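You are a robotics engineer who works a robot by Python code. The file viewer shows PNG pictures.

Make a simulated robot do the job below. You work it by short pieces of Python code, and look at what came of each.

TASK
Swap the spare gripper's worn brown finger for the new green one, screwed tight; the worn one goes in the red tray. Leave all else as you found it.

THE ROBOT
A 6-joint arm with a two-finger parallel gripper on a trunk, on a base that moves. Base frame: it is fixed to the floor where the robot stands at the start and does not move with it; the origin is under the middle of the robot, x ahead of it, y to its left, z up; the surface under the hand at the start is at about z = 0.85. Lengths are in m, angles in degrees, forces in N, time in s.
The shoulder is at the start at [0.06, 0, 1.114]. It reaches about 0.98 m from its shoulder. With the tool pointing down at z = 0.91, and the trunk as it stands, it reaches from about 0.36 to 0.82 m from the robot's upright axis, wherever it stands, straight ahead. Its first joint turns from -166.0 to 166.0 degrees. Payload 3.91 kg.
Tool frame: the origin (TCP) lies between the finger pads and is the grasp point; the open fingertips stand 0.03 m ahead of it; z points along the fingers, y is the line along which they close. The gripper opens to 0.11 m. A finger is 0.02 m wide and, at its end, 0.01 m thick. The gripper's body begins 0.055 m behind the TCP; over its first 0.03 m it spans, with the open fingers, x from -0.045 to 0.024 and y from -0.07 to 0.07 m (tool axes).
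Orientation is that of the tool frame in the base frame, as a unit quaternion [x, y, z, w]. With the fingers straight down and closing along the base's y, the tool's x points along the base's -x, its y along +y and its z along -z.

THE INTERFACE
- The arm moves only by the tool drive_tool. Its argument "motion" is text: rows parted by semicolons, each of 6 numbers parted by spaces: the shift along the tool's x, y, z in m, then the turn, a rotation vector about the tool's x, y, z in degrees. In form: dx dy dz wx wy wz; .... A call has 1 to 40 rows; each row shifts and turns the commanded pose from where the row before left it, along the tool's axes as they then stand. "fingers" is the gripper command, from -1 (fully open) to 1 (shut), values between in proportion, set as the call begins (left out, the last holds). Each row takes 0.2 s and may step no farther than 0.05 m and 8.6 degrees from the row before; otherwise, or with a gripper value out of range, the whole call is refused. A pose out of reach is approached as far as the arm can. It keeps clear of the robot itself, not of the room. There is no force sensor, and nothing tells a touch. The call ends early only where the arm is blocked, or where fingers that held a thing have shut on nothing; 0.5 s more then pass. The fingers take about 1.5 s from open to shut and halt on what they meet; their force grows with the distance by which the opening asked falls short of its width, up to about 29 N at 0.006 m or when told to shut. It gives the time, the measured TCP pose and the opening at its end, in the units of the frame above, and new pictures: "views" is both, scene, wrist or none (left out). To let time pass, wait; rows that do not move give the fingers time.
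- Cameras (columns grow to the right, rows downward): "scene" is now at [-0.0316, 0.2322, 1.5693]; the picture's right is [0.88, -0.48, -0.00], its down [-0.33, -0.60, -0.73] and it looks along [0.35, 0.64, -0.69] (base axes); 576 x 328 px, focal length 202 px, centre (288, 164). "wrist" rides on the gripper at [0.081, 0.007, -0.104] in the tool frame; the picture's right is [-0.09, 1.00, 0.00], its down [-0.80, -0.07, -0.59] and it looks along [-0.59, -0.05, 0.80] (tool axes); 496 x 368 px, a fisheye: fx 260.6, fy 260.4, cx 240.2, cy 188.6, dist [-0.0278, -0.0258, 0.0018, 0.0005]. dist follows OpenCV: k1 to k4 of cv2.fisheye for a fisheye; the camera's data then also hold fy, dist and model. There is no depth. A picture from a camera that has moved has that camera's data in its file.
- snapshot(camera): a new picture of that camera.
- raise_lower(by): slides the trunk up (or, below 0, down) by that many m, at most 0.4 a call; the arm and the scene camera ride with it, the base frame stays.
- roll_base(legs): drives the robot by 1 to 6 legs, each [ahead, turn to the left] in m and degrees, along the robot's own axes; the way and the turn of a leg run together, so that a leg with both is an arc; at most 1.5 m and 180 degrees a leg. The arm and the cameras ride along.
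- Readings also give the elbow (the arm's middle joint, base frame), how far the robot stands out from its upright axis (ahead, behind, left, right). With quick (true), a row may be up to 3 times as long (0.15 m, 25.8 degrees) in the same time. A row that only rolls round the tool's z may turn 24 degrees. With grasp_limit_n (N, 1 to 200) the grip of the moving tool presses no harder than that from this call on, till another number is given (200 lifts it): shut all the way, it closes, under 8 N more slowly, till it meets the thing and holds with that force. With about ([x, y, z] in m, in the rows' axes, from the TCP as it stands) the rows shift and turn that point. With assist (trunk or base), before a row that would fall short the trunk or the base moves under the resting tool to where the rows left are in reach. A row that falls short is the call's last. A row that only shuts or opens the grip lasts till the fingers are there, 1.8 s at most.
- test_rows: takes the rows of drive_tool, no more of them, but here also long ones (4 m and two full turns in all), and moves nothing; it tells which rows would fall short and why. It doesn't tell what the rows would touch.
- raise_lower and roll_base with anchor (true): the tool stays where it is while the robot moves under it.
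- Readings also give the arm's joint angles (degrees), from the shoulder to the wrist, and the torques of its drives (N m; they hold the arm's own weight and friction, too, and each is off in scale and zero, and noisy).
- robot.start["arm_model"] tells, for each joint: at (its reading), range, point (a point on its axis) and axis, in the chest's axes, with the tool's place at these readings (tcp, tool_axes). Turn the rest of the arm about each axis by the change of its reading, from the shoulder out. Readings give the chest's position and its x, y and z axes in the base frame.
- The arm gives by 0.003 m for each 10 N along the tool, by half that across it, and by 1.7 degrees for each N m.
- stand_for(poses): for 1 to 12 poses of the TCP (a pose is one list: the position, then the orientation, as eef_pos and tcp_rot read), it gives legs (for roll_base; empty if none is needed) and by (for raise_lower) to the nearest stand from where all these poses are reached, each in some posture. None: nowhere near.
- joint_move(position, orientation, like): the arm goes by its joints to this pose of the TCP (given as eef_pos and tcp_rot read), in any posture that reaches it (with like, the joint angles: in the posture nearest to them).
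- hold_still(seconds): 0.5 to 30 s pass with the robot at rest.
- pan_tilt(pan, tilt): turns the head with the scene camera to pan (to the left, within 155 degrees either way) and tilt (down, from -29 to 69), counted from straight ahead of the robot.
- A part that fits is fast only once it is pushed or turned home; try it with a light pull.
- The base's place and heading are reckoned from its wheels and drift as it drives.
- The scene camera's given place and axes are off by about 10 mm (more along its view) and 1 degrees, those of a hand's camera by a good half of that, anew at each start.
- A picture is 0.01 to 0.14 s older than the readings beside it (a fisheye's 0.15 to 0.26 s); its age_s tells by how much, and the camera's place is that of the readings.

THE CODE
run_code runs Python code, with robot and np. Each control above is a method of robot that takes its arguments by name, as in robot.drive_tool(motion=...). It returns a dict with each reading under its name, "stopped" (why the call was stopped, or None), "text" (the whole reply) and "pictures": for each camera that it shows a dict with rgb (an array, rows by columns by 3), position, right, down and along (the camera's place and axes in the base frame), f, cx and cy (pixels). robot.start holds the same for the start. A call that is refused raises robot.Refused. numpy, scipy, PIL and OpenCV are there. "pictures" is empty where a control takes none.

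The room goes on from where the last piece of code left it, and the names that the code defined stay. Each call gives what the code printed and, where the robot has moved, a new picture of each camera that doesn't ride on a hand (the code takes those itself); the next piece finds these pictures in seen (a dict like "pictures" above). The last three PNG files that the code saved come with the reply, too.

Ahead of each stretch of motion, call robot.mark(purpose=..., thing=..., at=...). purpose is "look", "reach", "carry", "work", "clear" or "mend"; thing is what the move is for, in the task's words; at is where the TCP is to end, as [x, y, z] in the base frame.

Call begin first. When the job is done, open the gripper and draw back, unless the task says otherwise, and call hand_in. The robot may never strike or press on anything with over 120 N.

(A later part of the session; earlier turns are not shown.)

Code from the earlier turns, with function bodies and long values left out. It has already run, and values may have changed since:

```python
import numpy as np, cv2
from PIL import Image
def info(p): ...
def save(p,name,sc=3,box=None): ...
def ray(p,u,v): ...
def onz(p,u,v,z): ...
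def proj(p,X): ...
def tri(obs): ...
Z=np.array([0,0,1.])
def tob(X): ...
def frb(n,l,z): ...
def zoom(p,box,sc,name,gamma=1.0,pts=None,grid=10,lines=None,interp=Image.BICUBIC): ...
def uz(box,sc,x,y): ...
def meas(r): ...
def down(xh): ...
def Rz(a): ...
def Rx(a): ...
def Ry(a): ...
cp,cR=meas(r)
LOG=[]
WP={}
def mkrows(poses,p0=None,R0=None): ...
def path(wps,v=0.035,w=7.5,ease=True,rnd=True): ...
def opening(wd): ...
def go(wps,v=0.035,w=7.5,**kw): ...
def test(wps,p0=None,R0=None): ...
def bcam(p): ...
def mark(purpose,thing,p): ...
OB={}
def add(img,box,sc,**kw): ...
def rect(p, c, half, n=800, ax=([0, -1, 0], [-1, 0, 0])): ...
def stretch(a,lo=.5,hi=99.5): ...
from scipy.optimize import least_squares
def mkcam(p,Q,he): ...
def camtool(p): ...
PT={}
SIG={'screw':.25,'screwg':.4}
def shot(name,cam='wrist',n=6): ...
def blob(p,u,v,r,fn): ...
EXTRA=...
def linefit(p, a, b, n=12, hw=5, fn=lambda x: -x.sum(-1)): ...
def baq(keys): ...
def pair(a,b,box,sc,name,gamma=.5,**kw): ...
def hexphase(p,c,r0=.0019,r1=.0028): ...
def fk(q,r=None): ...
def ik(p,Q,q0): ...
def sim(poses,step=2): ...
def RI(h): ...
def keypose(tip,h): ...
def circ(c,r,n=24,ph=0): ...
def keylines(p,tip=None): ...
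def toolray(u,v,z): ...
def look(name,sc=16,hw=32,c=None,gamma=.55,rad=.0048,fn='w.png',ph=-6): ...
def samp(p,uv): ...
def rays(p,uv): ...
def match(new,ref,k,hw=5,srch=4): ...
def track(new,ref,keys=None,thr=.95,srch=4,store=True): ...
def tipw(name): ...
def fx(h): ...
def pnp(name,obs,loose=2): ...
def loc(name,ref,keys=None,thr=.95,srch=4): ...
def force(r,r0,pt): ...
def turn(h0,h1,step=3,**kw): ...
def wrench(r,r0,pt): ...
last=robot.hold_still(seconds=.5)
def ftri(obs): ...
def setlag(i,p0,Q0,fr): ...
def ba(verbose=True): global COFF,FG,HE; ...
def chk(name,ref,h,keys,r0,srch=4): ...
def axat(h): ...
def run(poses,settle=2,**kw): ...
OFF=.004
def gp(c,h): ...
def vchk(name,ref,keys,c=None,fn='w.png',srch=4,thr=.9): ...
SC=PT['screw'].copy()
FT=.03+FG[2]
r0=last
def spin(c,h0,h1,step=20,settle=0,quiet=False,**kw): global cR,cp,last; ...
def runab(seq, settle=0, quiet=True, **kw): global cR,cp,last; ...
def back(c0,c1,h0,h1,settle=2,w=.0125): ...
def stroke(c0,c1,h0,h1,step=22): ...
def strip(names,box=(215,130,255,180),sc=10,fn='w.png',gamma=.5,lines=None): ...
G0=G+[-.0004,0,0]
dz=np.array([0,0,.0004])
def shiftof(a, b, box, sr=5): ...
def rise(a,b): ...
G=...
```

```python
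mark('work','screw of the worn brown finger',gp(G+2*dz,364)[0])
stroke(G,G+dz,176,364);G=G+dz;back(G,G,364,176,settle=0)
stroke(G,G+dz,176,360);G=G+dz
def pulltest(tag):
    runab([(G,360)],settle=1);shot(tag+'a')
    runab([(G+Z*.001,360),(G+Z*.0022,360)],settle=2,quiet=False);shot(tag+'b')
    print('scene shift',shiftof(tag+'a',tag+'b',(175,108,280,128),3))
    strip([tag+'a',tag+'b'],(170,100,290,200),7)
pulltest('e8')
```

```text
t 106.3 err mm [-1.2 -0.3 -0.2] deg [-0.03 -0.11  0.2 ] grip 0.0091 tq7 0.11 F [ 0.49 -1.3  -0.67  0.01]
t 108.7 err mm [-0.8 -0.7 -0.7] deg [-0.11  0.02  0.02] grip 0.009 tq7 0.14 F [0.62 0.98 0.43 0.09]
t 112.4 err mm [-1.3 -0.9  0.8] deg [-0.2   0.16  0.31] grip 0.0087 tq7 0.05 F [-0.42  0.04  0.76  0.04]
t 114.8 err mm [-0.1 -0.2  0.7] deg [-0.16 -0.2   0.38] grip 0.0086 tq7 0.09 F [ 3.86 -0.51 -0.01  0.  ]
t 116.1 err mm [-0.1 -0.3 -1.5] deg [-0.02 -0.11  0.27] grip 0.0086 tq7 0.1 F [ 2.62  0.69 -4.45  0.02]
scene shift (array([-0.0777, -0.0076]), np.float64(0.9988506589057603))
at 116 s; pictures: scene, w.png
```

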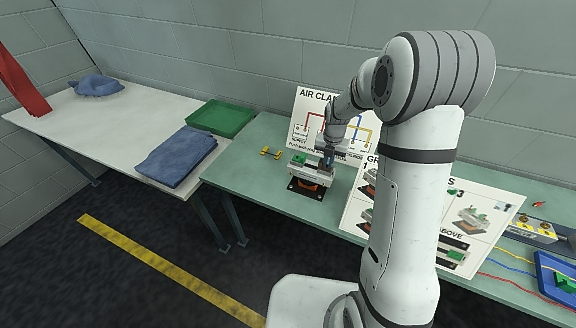

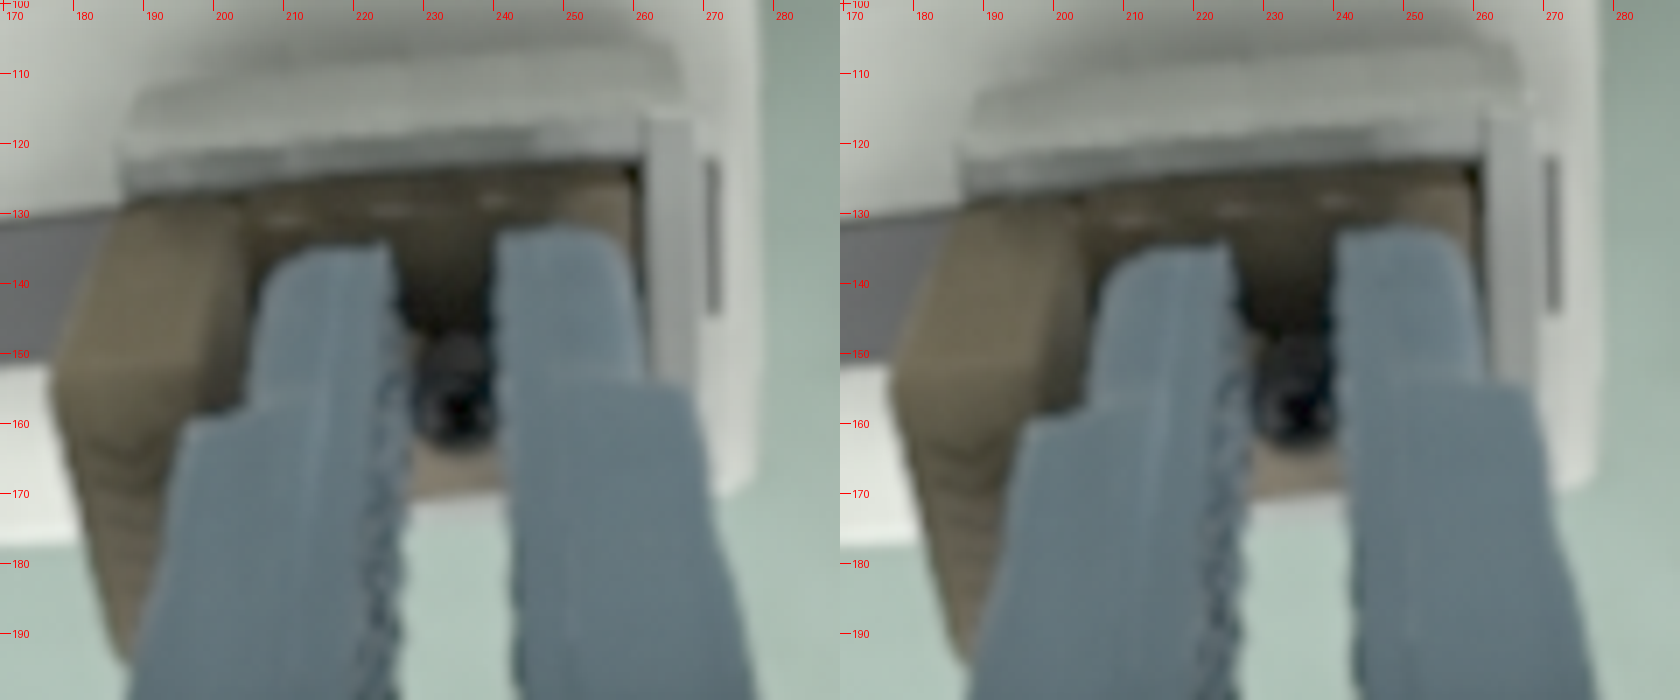

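```python
dz=np.array([0,0,.0005])
mark('work','screw of the worn brown finger',gp(G+2*dz,360)[0])
back(G+Z*.0022,G,360,176);shot('d8');rise('d0','d8')
stroke(G,G+dz,176,364);G=G+dz;back(G,G,364,176);shot('d9');rise('d0','d9')
strip(['d6','d8','d9'],(195,110,275,190),7,'w2.png')
def pullstroke(tag):
    global G
    runab([(G,176)],fingers=1)
    runab([(G+Z*.0008,h) for h in np.linspace(184,344,9)]+[(G+Z*.0018,352),(G+Z*.0028,360)],settle=2,quiet=False);G=G+dz
    shot(tag);print('scene shift',shiftof('e8b',tag,(175,108,280,128),5),'head',shiftof('e8b',tag,(229,148,240,167),3))
    strip(['e8b',tag],(170,100,290,200),7)
pullstroke('e10')
```

```text
d8 head [-1.25  1.17] 0.9 carriage [-0.23 -1.05] 0.98 rise mm 3.01
t 120.4 err mm [-2.1  0.3 -0. ] deg [0.25 0.06 0.08] grip 0.0087 tq7 0.1 F [ 0.21  0.6  -0.38  0.02]
t 122.8 err mm [-1.4 -0.8  1.4] deg [ 0.11 -0.02  0.24] grip 0.0087 tq7 0.07 F [ 2.59  0.33  0.44 -0.03]
d9 head [-2.52  2.1 ] 0.8 carriage [-0.31 -1.05] 0.98 rise mm 4.26
t 129.6 err mm [-0.8 -0.8  0.1] deg [-0.18  0.27  0.15] grip 0.0089 tq7 0.08 F [ 0.1  -0.6  -0.17 -0.05]
scene shift (array([ 0.0284, -2.7804]), np.float64(0.9877379982853065)) head (array([0.0926, 1.1813]), np.float64(0.956680001944412))
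at 130 s; pictures: scene, w2.png, w.png
```

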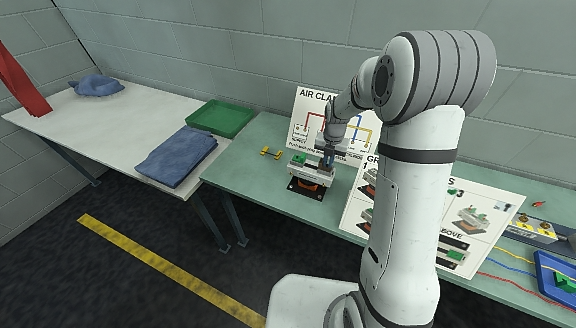

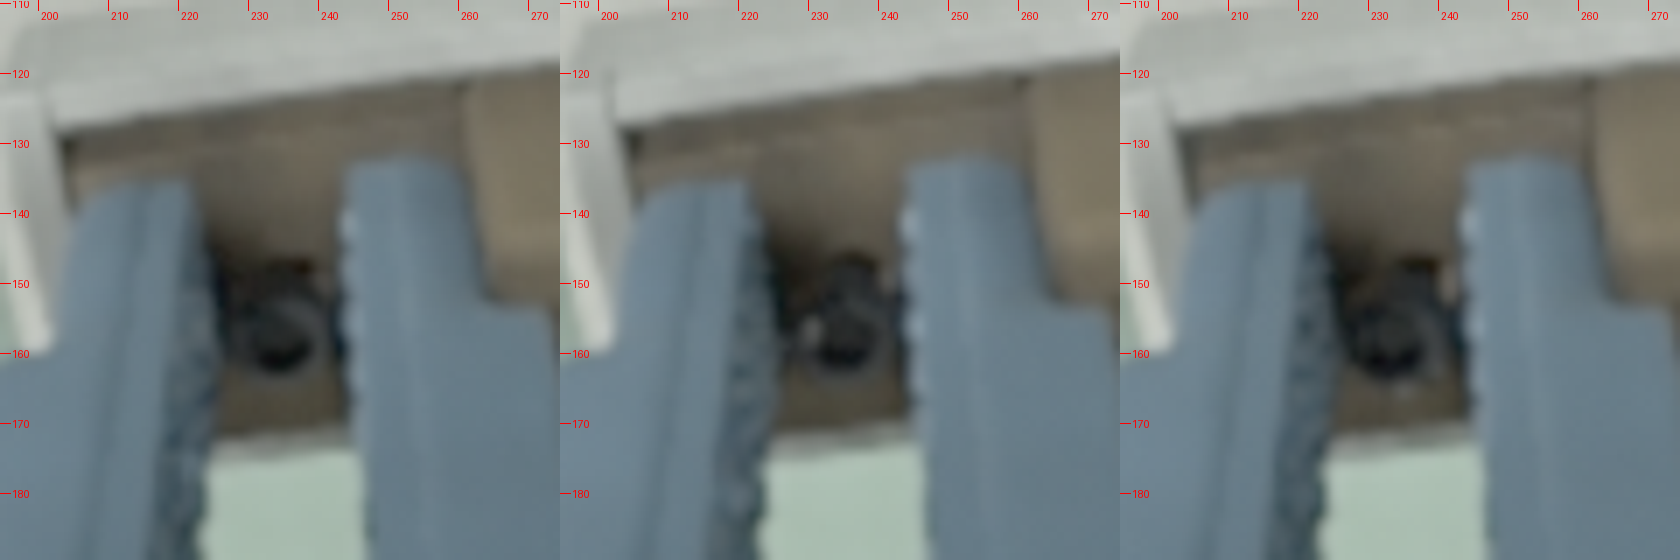

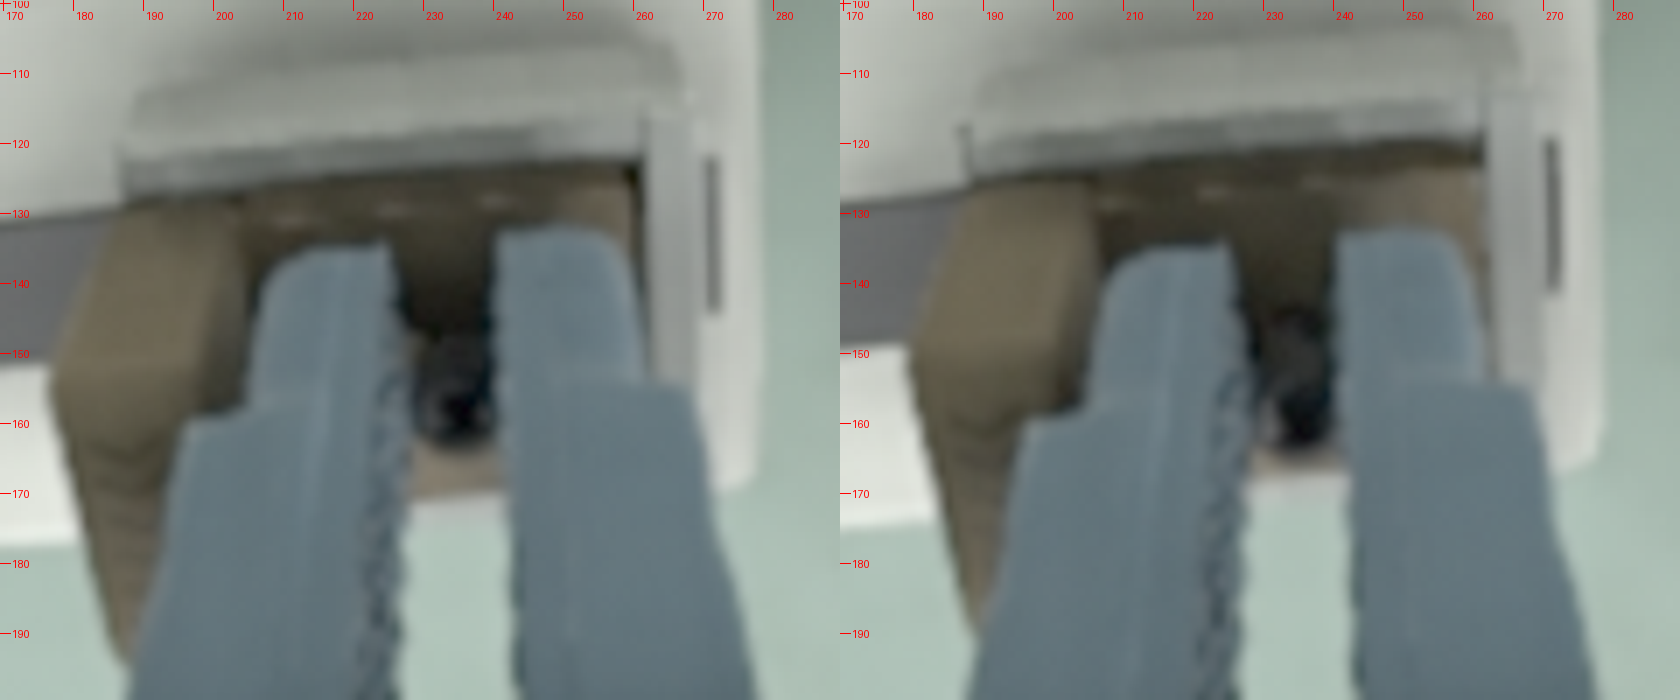

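```python
mark('carry','screw',[0.473,-0.275,0.92])
c=cp+cR.apply([-OFF,0,FT]);GOUT=c.copy();print(GOUT,G)
runab([(c+Z*z,360) for z in(.002,.005,.009,.014,.02)],settle=2,quiet=False);shot('e11')
go([gp(c+Z*.04,358),gp(c+[-.01,0,.085],335)],v=.02)
shot('e12');strip(['e11','e12'],(180,80,290,190),8,gamma=.6);save(WP['e12'],'w2.png',2.5)
```

```text
[0.5375 0.5002 0.9954] [0.5375 0.5002 0.9931]
t 131.1 err mm [-0.7  0.3 -0. ] deg [-0.18  0.27  0.15] grip 0.0089 tq7 0.12 F [ 0.37 -0.11 -1.14  0.01]
t 132.8 at [0.5301 0.4967 1.109 ] err mm [-1.03 -1.74 -0.54] deg [-0.11  0.05  0.16] grip 0.0089 
  q [-9.5, 17.3, 0.0, 105.7, 0.0, 57.1, -130.1] tq [-1.41, -13.85, -0.45, -8.03, -0.05, 0.02, 0.04]
at 133 s; pictures: scene, w.png, w2.png
```

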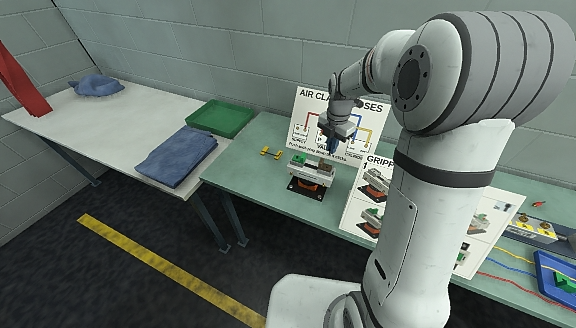

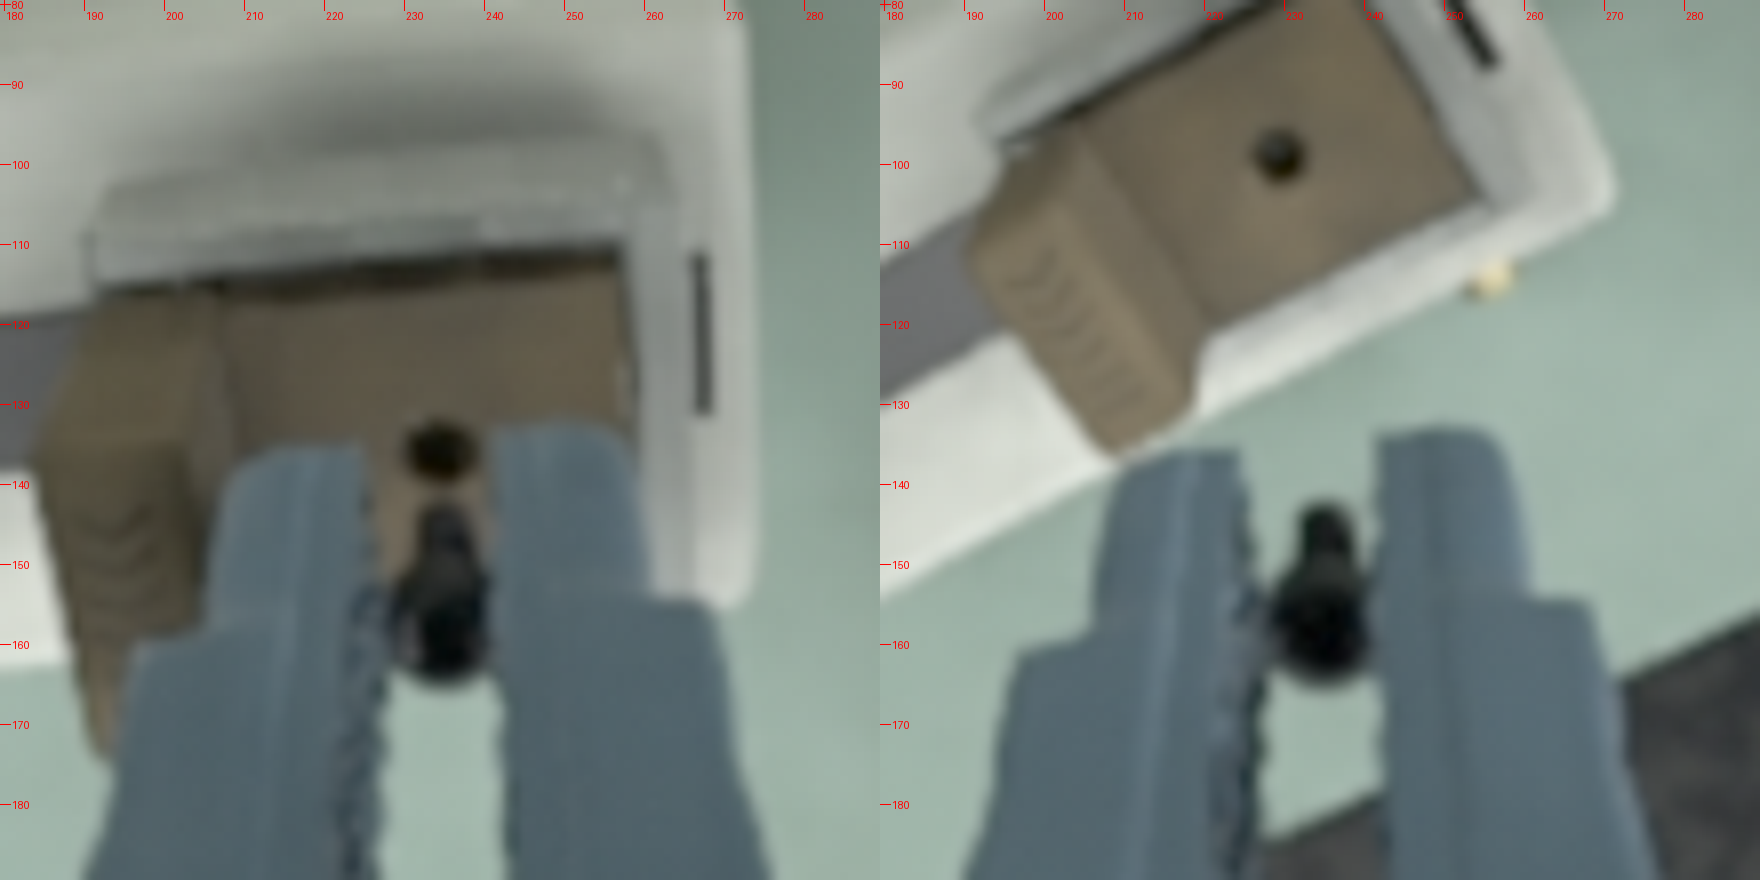

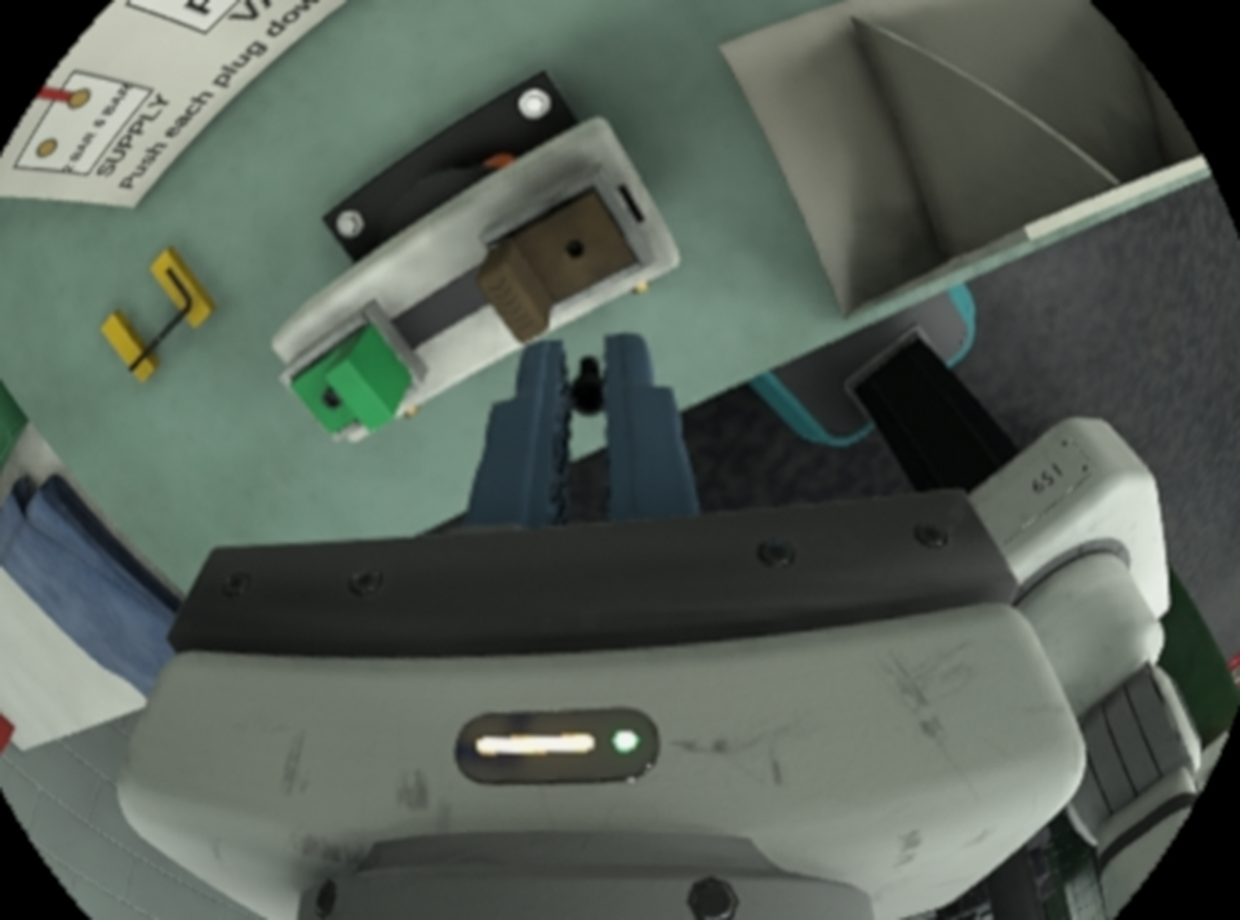

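```python
for z in(.023,.025,.027): print('head',toolray(234.8,159,z))
for z in(.039,.041,.043,.045): print('tip',toolray(235.3,145,z))
print(onz(WP['e11'],234.5,136,.9866),onz(WP['e12'],229.5,98.9,.9866))
s=bcam(seen['scene']);print('green',onz(s,564,283,.87))
wps=[([.52,.46,1.19],down(318)),([.51,.36,1.215],down(300)),([.49,-.05,1.215],down(232)),([.485,-.17,1.18],down(212)),([.485,-.235,1.08],down(200))]
test(wps)
mark('carry','screw',[0.49,-0.275,0.905])
go(wps,v=.045,w=8.3)
save(shot('f0'),'w.png',2.5)
```

```text
head [-0.0045 -0.0003  0.023 ]
head [-0.0057 -0.0004  0.025 ]
head [-0.0068 -0.0005  0.027 ]
tip [-0.0028  0.0002  0.039 ]
tip [-0.0038  0.0001  0.041 ]
tip [-0.0048 -0.      0.043 ]
tip [-0.0058 -0.0001  0.045 ]
[0.5364 0.5004 0.9866] [0.5373 0.4998 0.9866]
green [ 0.4608 -0.2713  0.87  ]
every row is in reach
t 137.6 at [ 0.4851 -0.2348  1.0788] err mm [ 0.11  0.2  -1.2 ] deg [0.   0.   0.09] grip 0.0089 
  q [68.7, 42.8, 0.0, 68.2, -0.1, 68.9, -73.4] tq [-1.72, -23.02, -0.13, -8.6, 0.01, 0.05, 0.05]
at 138 s; pictures: scene, w.png
```

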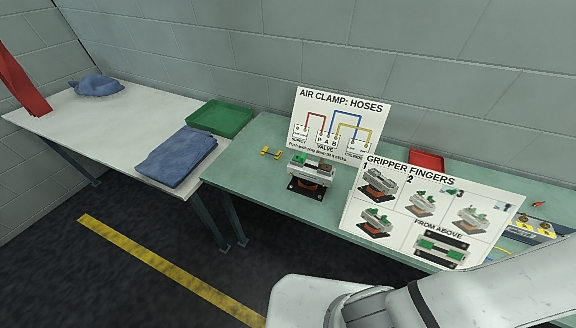

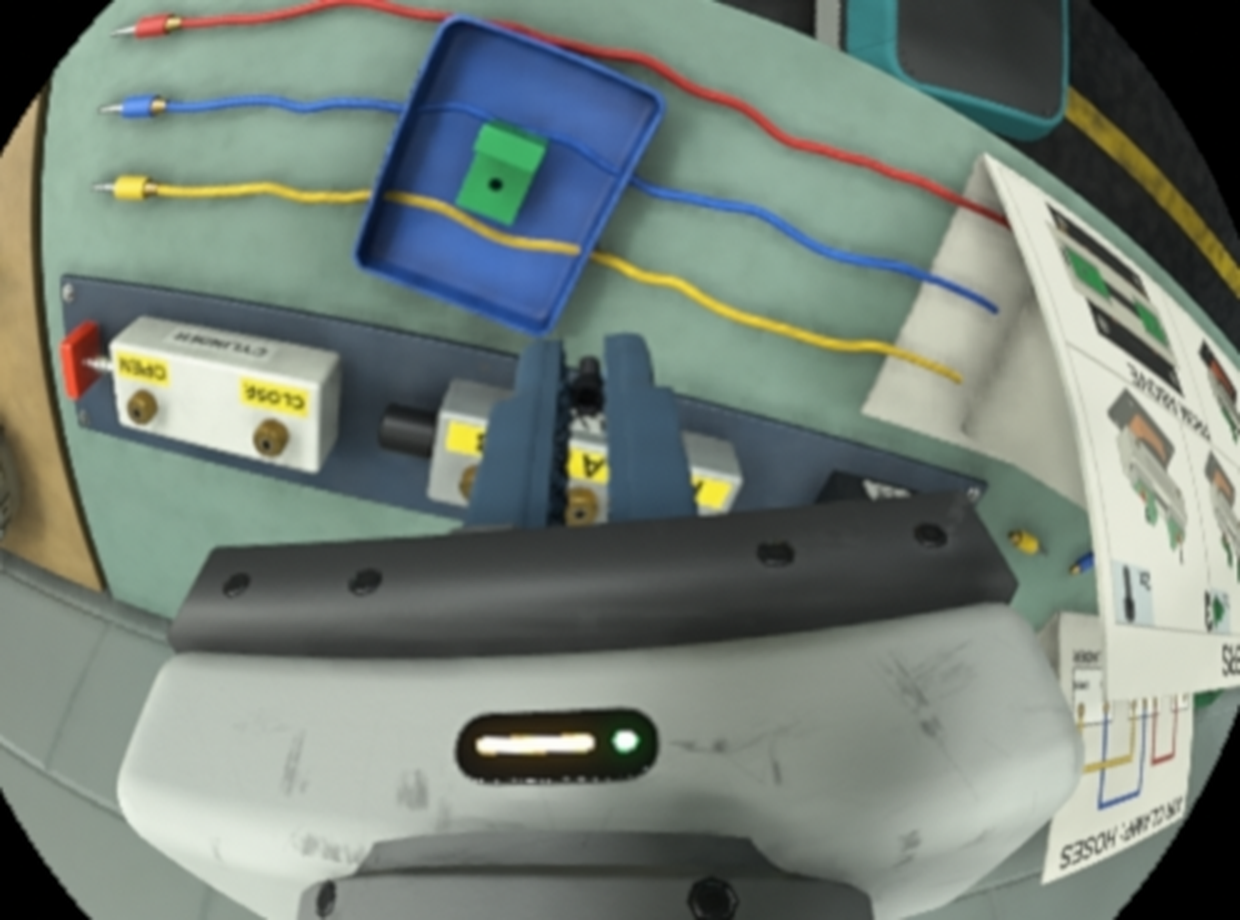

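```python
h0=onz(WP['f0'],495/2.5-.5,184/2.5-.5,.865);print(h0)
go([gp([h0[0],h0[1],.925],180)],v=.035)
shot('f1')
zoom(WP['f0'],(135,0,275,140),8,'w.png',.7)
zoom(WP['f1'],(130,0,340,190),6,'w2.png',.7)
```

```text
[ 0.4835 -0.2861  0.865 ]
t 139.4 at [ 0.4806 -0.2872  0.9526] err mm [ 1.03 -1.11 -1.57] deg [-0.2   0.16  0.27] grip 0.0089 
  q [71.6, 56.6, 0.0, 62.0, -0.1, 61.4, -56.3] tq [-2.05, -26.23, -0.41, -7.73, -0.08, 0.03, 0.13]
at 139 s; pictures: scene, w.png, w2.png
```

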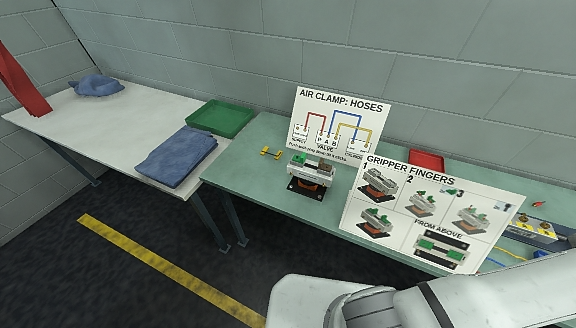

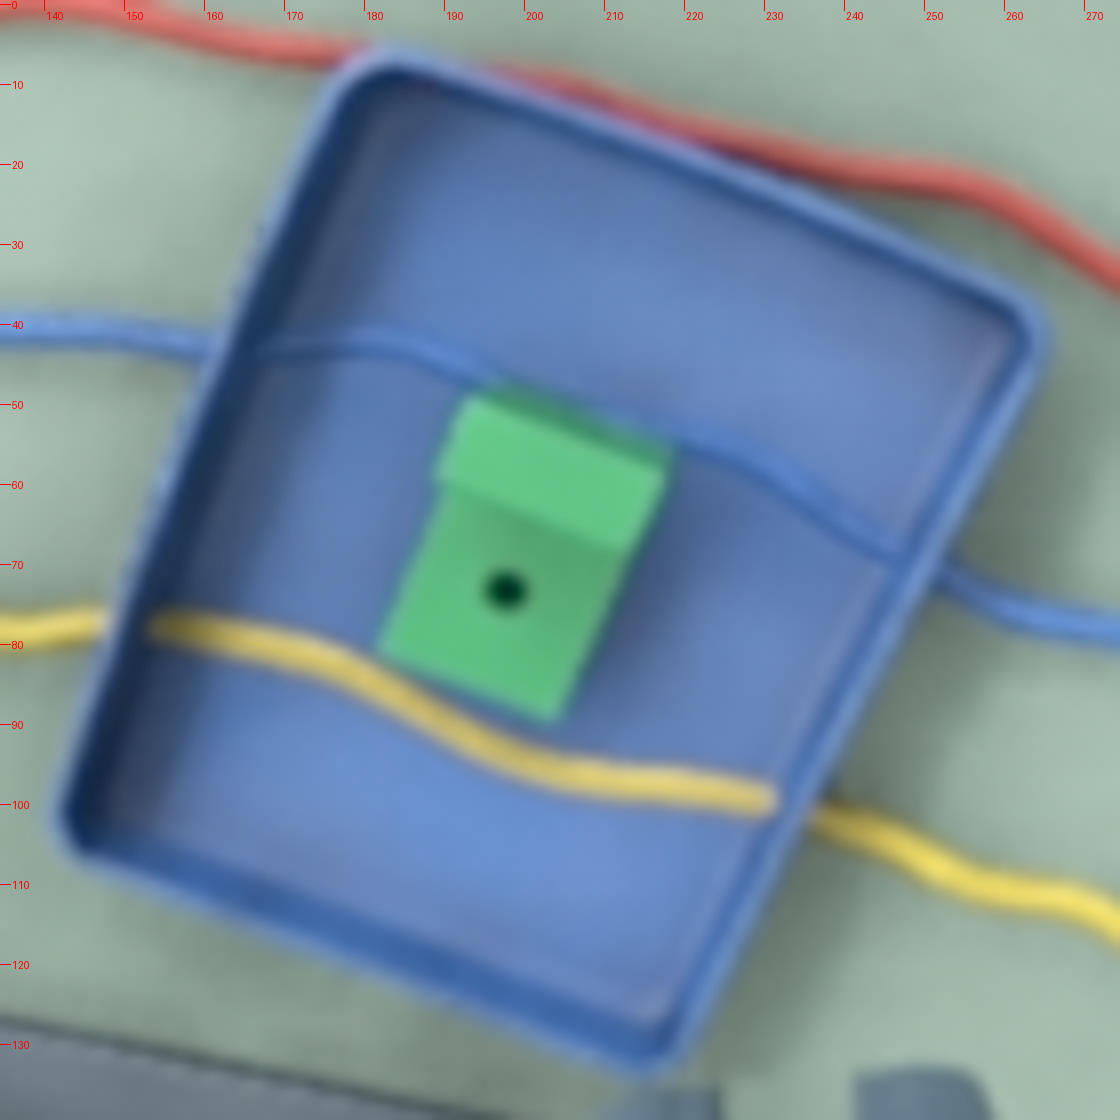

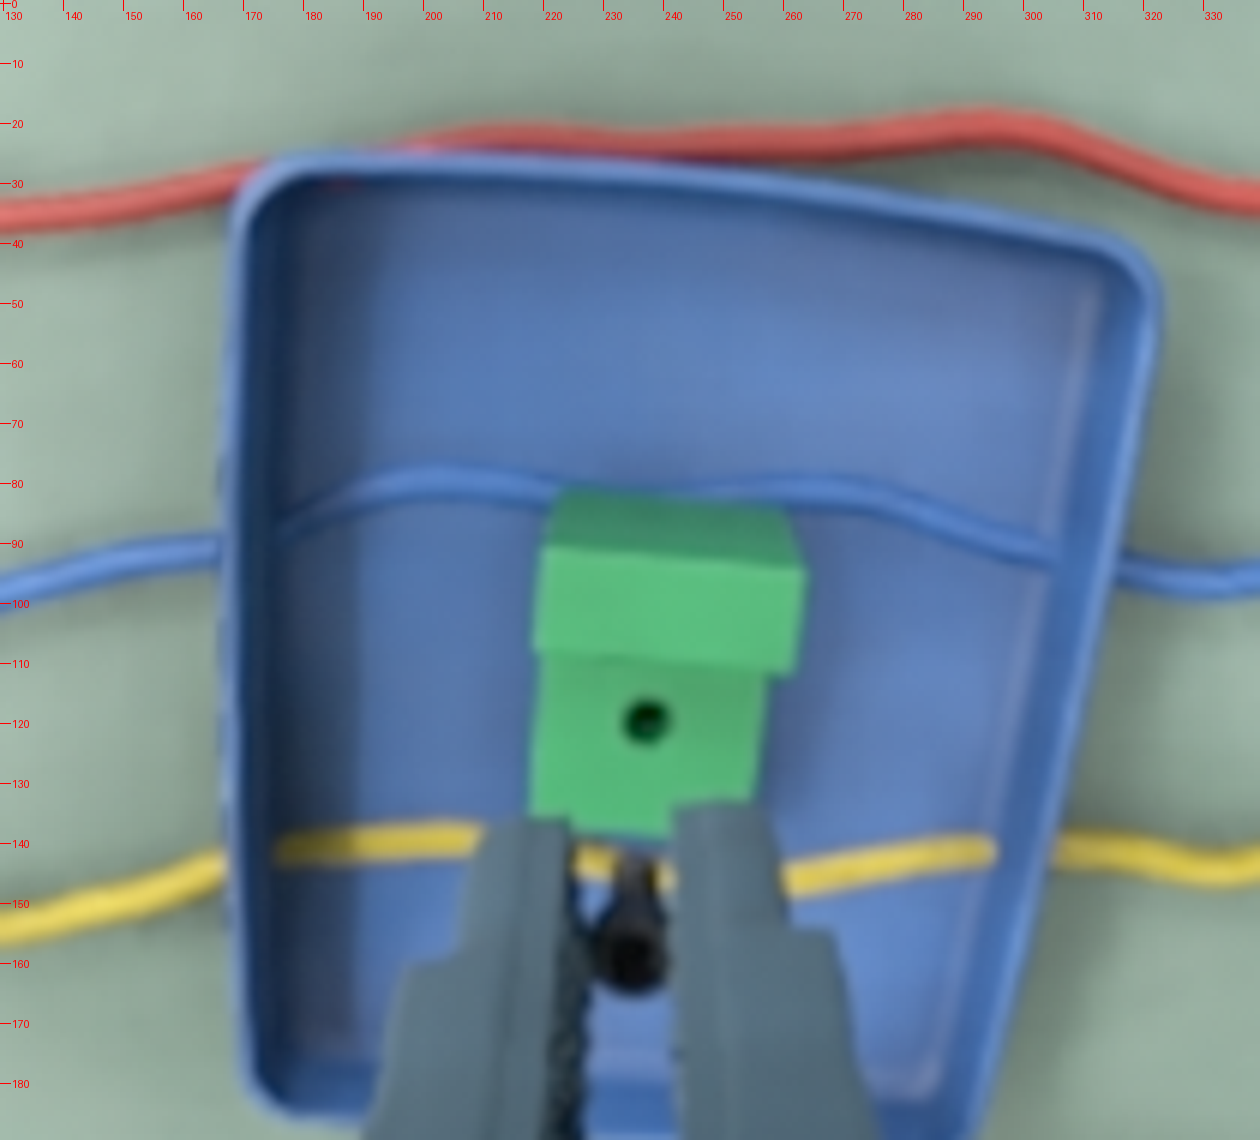

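```python
add('f0',(135,0),8,nA=(463,394),nB=(670,471),nC=(624,556),nD=(431,478),nE=(375,655),nF=(555,726),nA0=(480,375),nB0=(677,445))
add('f1',(130,0),6,nA=(541,544),nB=(808,570),nC=(793,678),nD=(531,652),nA0=(561,486),nB0=(785,510))
OB['nH']={'f0':blob(WP['f0'],197.7,73.3,5,lambda a:-a[...,1]),'f1':blob(WP['f1'],237.2,119.8,6.5,lambda a:-a[...,1])};SIG['nH']=.2
print(OB['nH'])
EXTRA.append(lambda P:np.r_[[P[k][2]-P['nH'][2]-(P['gtFO'][2]-P['gfFO'][2]) for k in('nA','nB','nC','nD')],(P['nA0']-P['nA'])[:2],(P['nB0']-P['nB'])[:2],P['nA0'][2]-P['nB0'][2]]/.0005)
baq(['f0','f1','nA','nB','nC','nD','nH','nA0','nB0'])
d=PT['nB']-PT['nA']+PT['nC']-PT['nD'];print(np.degrees(np.arctan2(d[1],d[0])),np.linalg.norm(d)/2)
d=PT['screwg']-PT['screw'];print(np.degrees(np.arctan2(d[1],d[0])));d=PT['plL']-PT['plF'];print(np.degrees(np.arctan2(d[1],d[0])))
print([onz(WP['f0'],*OB[k]['f0'],PT['nH'][2]) for k in('nE','nF')])
```

```text
{'f0': (np.float64(197.9366023913419), np.float64(73.25156777695581)), 'f1': (np.float64(237.29172606265914), np.float64(119.65839562552694))}
he [ -3.805    1.5636 -15.5247] [-0.8311 -0.1671  0.2732] sd [0.2417 0.2495 0.4582] [0.0628 0.0649 0.0764] cost 143.61151923581116 751 fg [-0.2088  0.8624 -0.8844] [0.1582 0.1621 0.5999]
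f0 lag 0.15 -cmd [ 0.02 -0.18 -0.44] [-0.11 -0.01  0.08] -cam [-0.68  0.53 -0.2 ] [ 0.1   0.01 -0.02] -eef [-0.09 -0.38  0.76]
f1 lag 0.15 -cmd [ 0.22 -1.04 -0.4 ] [-0.15  0.13  0.25] -cam [ 0.11  0.28 -0.14] [-0.   -0.02 -0.01] -eef [-0.82  0.07  1.17]
nA [ 0.4486 -0.2951  0.8927] [0.8 0.6 3.6] {'f0': (0.5, 0.0), 'f1': (-0.1, -0.0)}
nB [ 0.4545 -0.2639  0.8927] [0.9 0.5 3.6] {'f0': (-0.3, 0.2), 'f1': (0.0, -0.2)}
nC [ 0.4685 -0.2667  0.8927] [1.1 0.5 3.6] {'f0': (0.3, 0.1), 'f1': (-0.2, 0.0)}
nD [ 0.4622 -0.2977  0.8927] [1.1 0.7 3.6] {'f0': (-0.2, -0.1), 'f1': (0.1, 0.0)}
nA0 [ 0.4485 -0.2949  0.8619] [0.9 0.7 4.6] {'f0': (2.4, 0.1), 'f1': (-1.0, 0.3)}
nB0 [ 0.4544 -0.2641  0.8619] [1.  0.5 4.6] {'f0': (0.3, 0.3), 'f1': (-0.0, -0.1)}
nH [ 0.4832 -0.2856  0.8655] [1.2 0.5 3.6] {'f0': (-0.2, -0.1), 'f1': (0.1, 0.0)}
78.89297666321039 0.03167539032438644
89.09955559571569
89.12347451416674
[array([ 0.4984, -0.3045,  0.8655]), array([ 0.5046, -0.2728,  0.8655])]
at 139 s; pictures: none, as the robot has not moved
```

```python
ST=toolray(235.3,145,.0425)
def sp(tip,h): Q=down(h);return (np.array(tip)-Q.apply(ST),Q)
H=PT['nH']+[-.0002,.0006,.0004]
go([sp(H+Z*.02,171),sp(H+Z*.004,169)],v=.014)
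shot('f2');p=WP['f2'];P,Q=p['T']
zoom(p,(195,90,285,180),12,'w.png',.6,pts=np.r_[proj(p,[PT[k] for k in PT]),proj(p,P+Q.apply(ST))],lines=[proj(p,circ(PT['nH'],.003))])
loc('f2','f1',['nA','nB','nA0','nB0'],thr=.9);P,Q=p['T'];print((P+Q.apply(ST)-PT['nH'])*1e3);r0=last
```

```text
t 141.1 at [ 0.4788 -0.2852  0.9134] err mm [ 0.29 -1.14  0.96] deg [0.06 0.22 0.03] grip 0.0089 
  q [71.5, 59.5, 0.0, 63.1, -0.2, 57.6, -45.1] tq [-1.78, -26.19, -0.35, -8.12, -0.02, 0.06, 0.1]
nA [ 0.8 -0.6] 0.913 | nB [ 0.3 -1. ] 0.951 | nA0 [ 1.4 -1.5] 0.972 | nB0 [-0.8  0. ] 0.97 | 
pnp -cmd [ 0.53 -0.81  0.88] [0.06 0.21 0.11] rms px 0.52 4
[ 0.1737 -0.1559  5.2668]
at 141 s; pictures: scene, w.png
```

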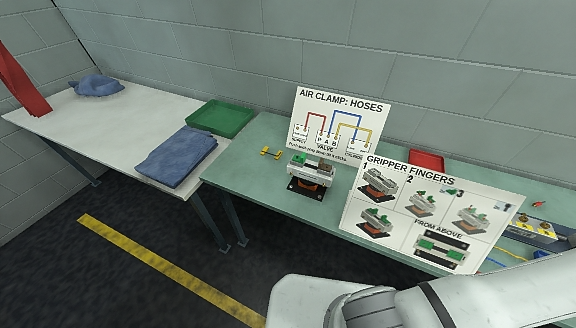

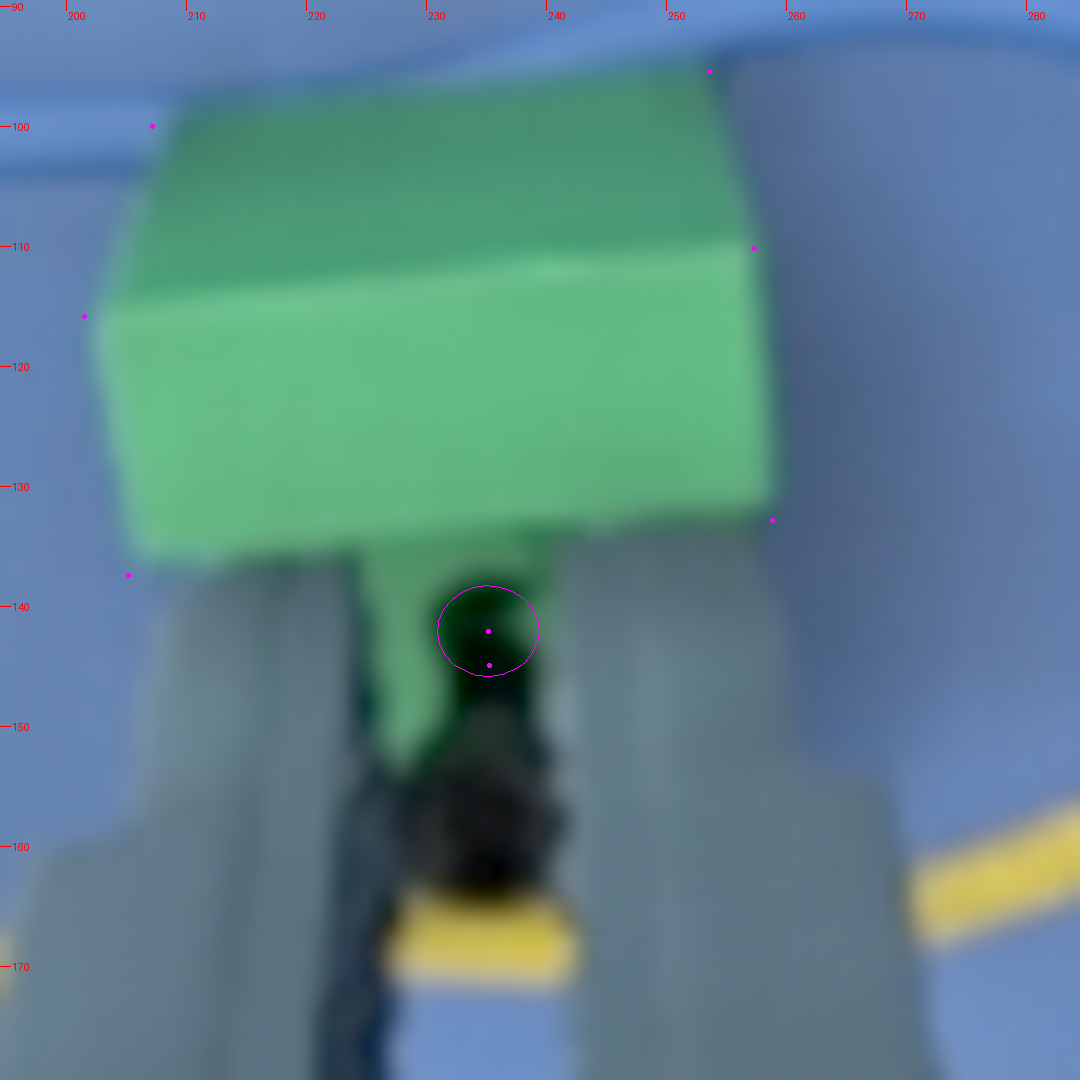

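```python
p=cp.copy()
run([(p-Z*z,cR) for z in(.002,.004,.006,.0078)])
shot('f3');loc('f3','f1',['nA','nB','nA0','nB0'],thr=.85);P,Q=WP['f3']['T'];print((P+Q.apply(ST)-PT['nH'])*1e3,wrench(last,r0,H)[0])
strip(['f2','f3'],(195,90,275,180),10,gamma=.6)
```

```text
t 142.4 at [ 0.4789 -0.2858  0.9054] err mm [ 0.38 -1.71  0.76] deg [0.06 0.22 0.03] grip 0.0089 
  q [71.5, 60.1, 0.0, 63.0, -0.2, 57.0, -45.1] tq [-1.74, -26.43, -0.23, -7.56, -0.03, 0.01, 0.1]
nA [ 1.1 -0.9] 0.92 | nB [ 0.7 -1.1] 0.939 | nA0 [ 1.5 -1.5] 0.981 | nB0 [-0.6 -0.5] 0.978 | 
pnp -cmd [ 1.08 -1.09  0.67] [-0.02  0.15  0.1 ] rms px 0.46 4
[ 0.768  -0.4991 -2.7365] [ 0.1829 -0.1731 -0.0981  0.001 ]
at 142 s; pictures: scene, w.png
```

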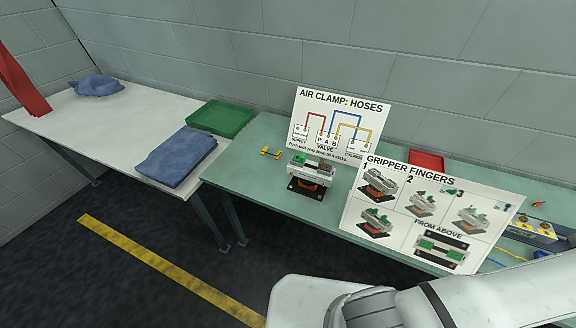

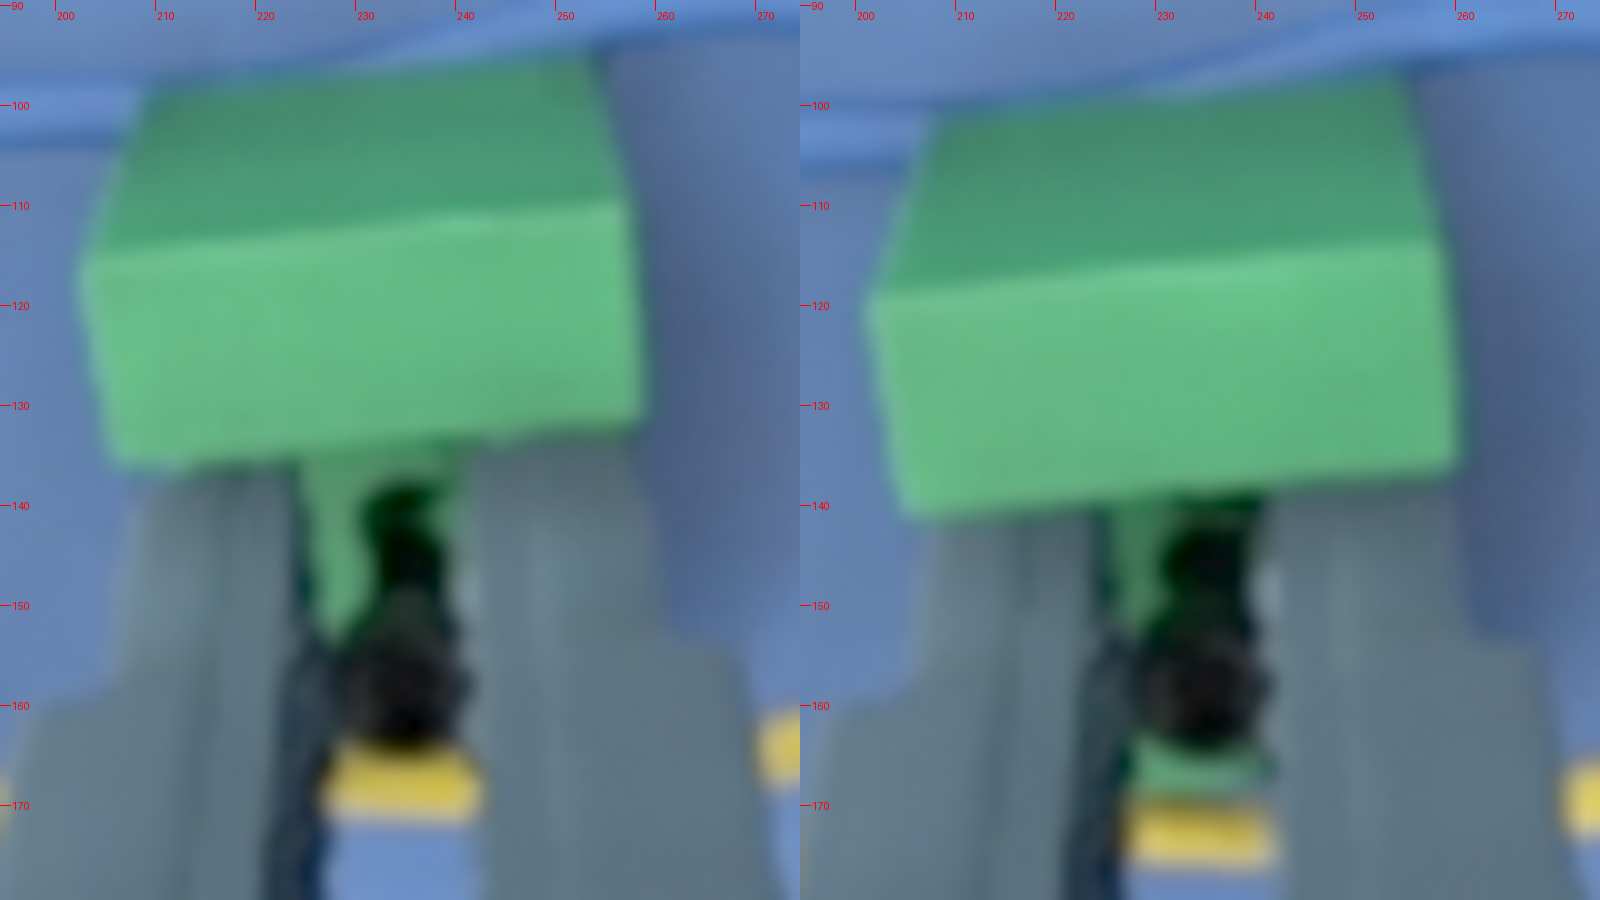

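```python
p=cp+[-.0004,.0003,0]
run([(p-Z*z,cR) for z in(.0015,.003,.0042)])
shot('f4');loc('f4','f1',['nA','nB','nA0','nB0'],thr=.85);P,Q=WP['f4']['T'];print((P+Q.apply(ST)-PT['nH'])*1e3,wrench(last,r0,H)[0])
print(shiftof('f3','f4',(229,151,241,164),3))
strip(['f3','f4'],(195,90,275,180),10,gamma=.6)
```

```text
t 143.5 at [ 0.4785 -0.2836  0.9006] err mm [0.46 0.16 0.16] deg [0.06 0.22 0.03] grip 0.0089 
  q [71.5, 60.3, 0.0, 63.2, -0.2, 56.5, -45.1] tq [-1.73, -26.33, -0.39, -7.73, -0.02, 0.05, 0.09]
nA [ 1.  -0.9] 0.94 | nB [ 0.6 -1.2] 0.945 | nA0 [ 1.4 -1.7] 0.98 | nB0 [-0.4 -0.5] 0.968 | 
pnp -cmd [ 1.29 -0.59  0.38] [0.01 0.2  0.12] rms px 0.4 4
[ 0.5455  0.3264 -7.24  ] [ 0.1836 -0.1819 -0.0801 -0.0045]
(array([-0.175, -0.004]), np.float64(0.9216760961934112))
at 144 s; pictures: scene, w.png
```

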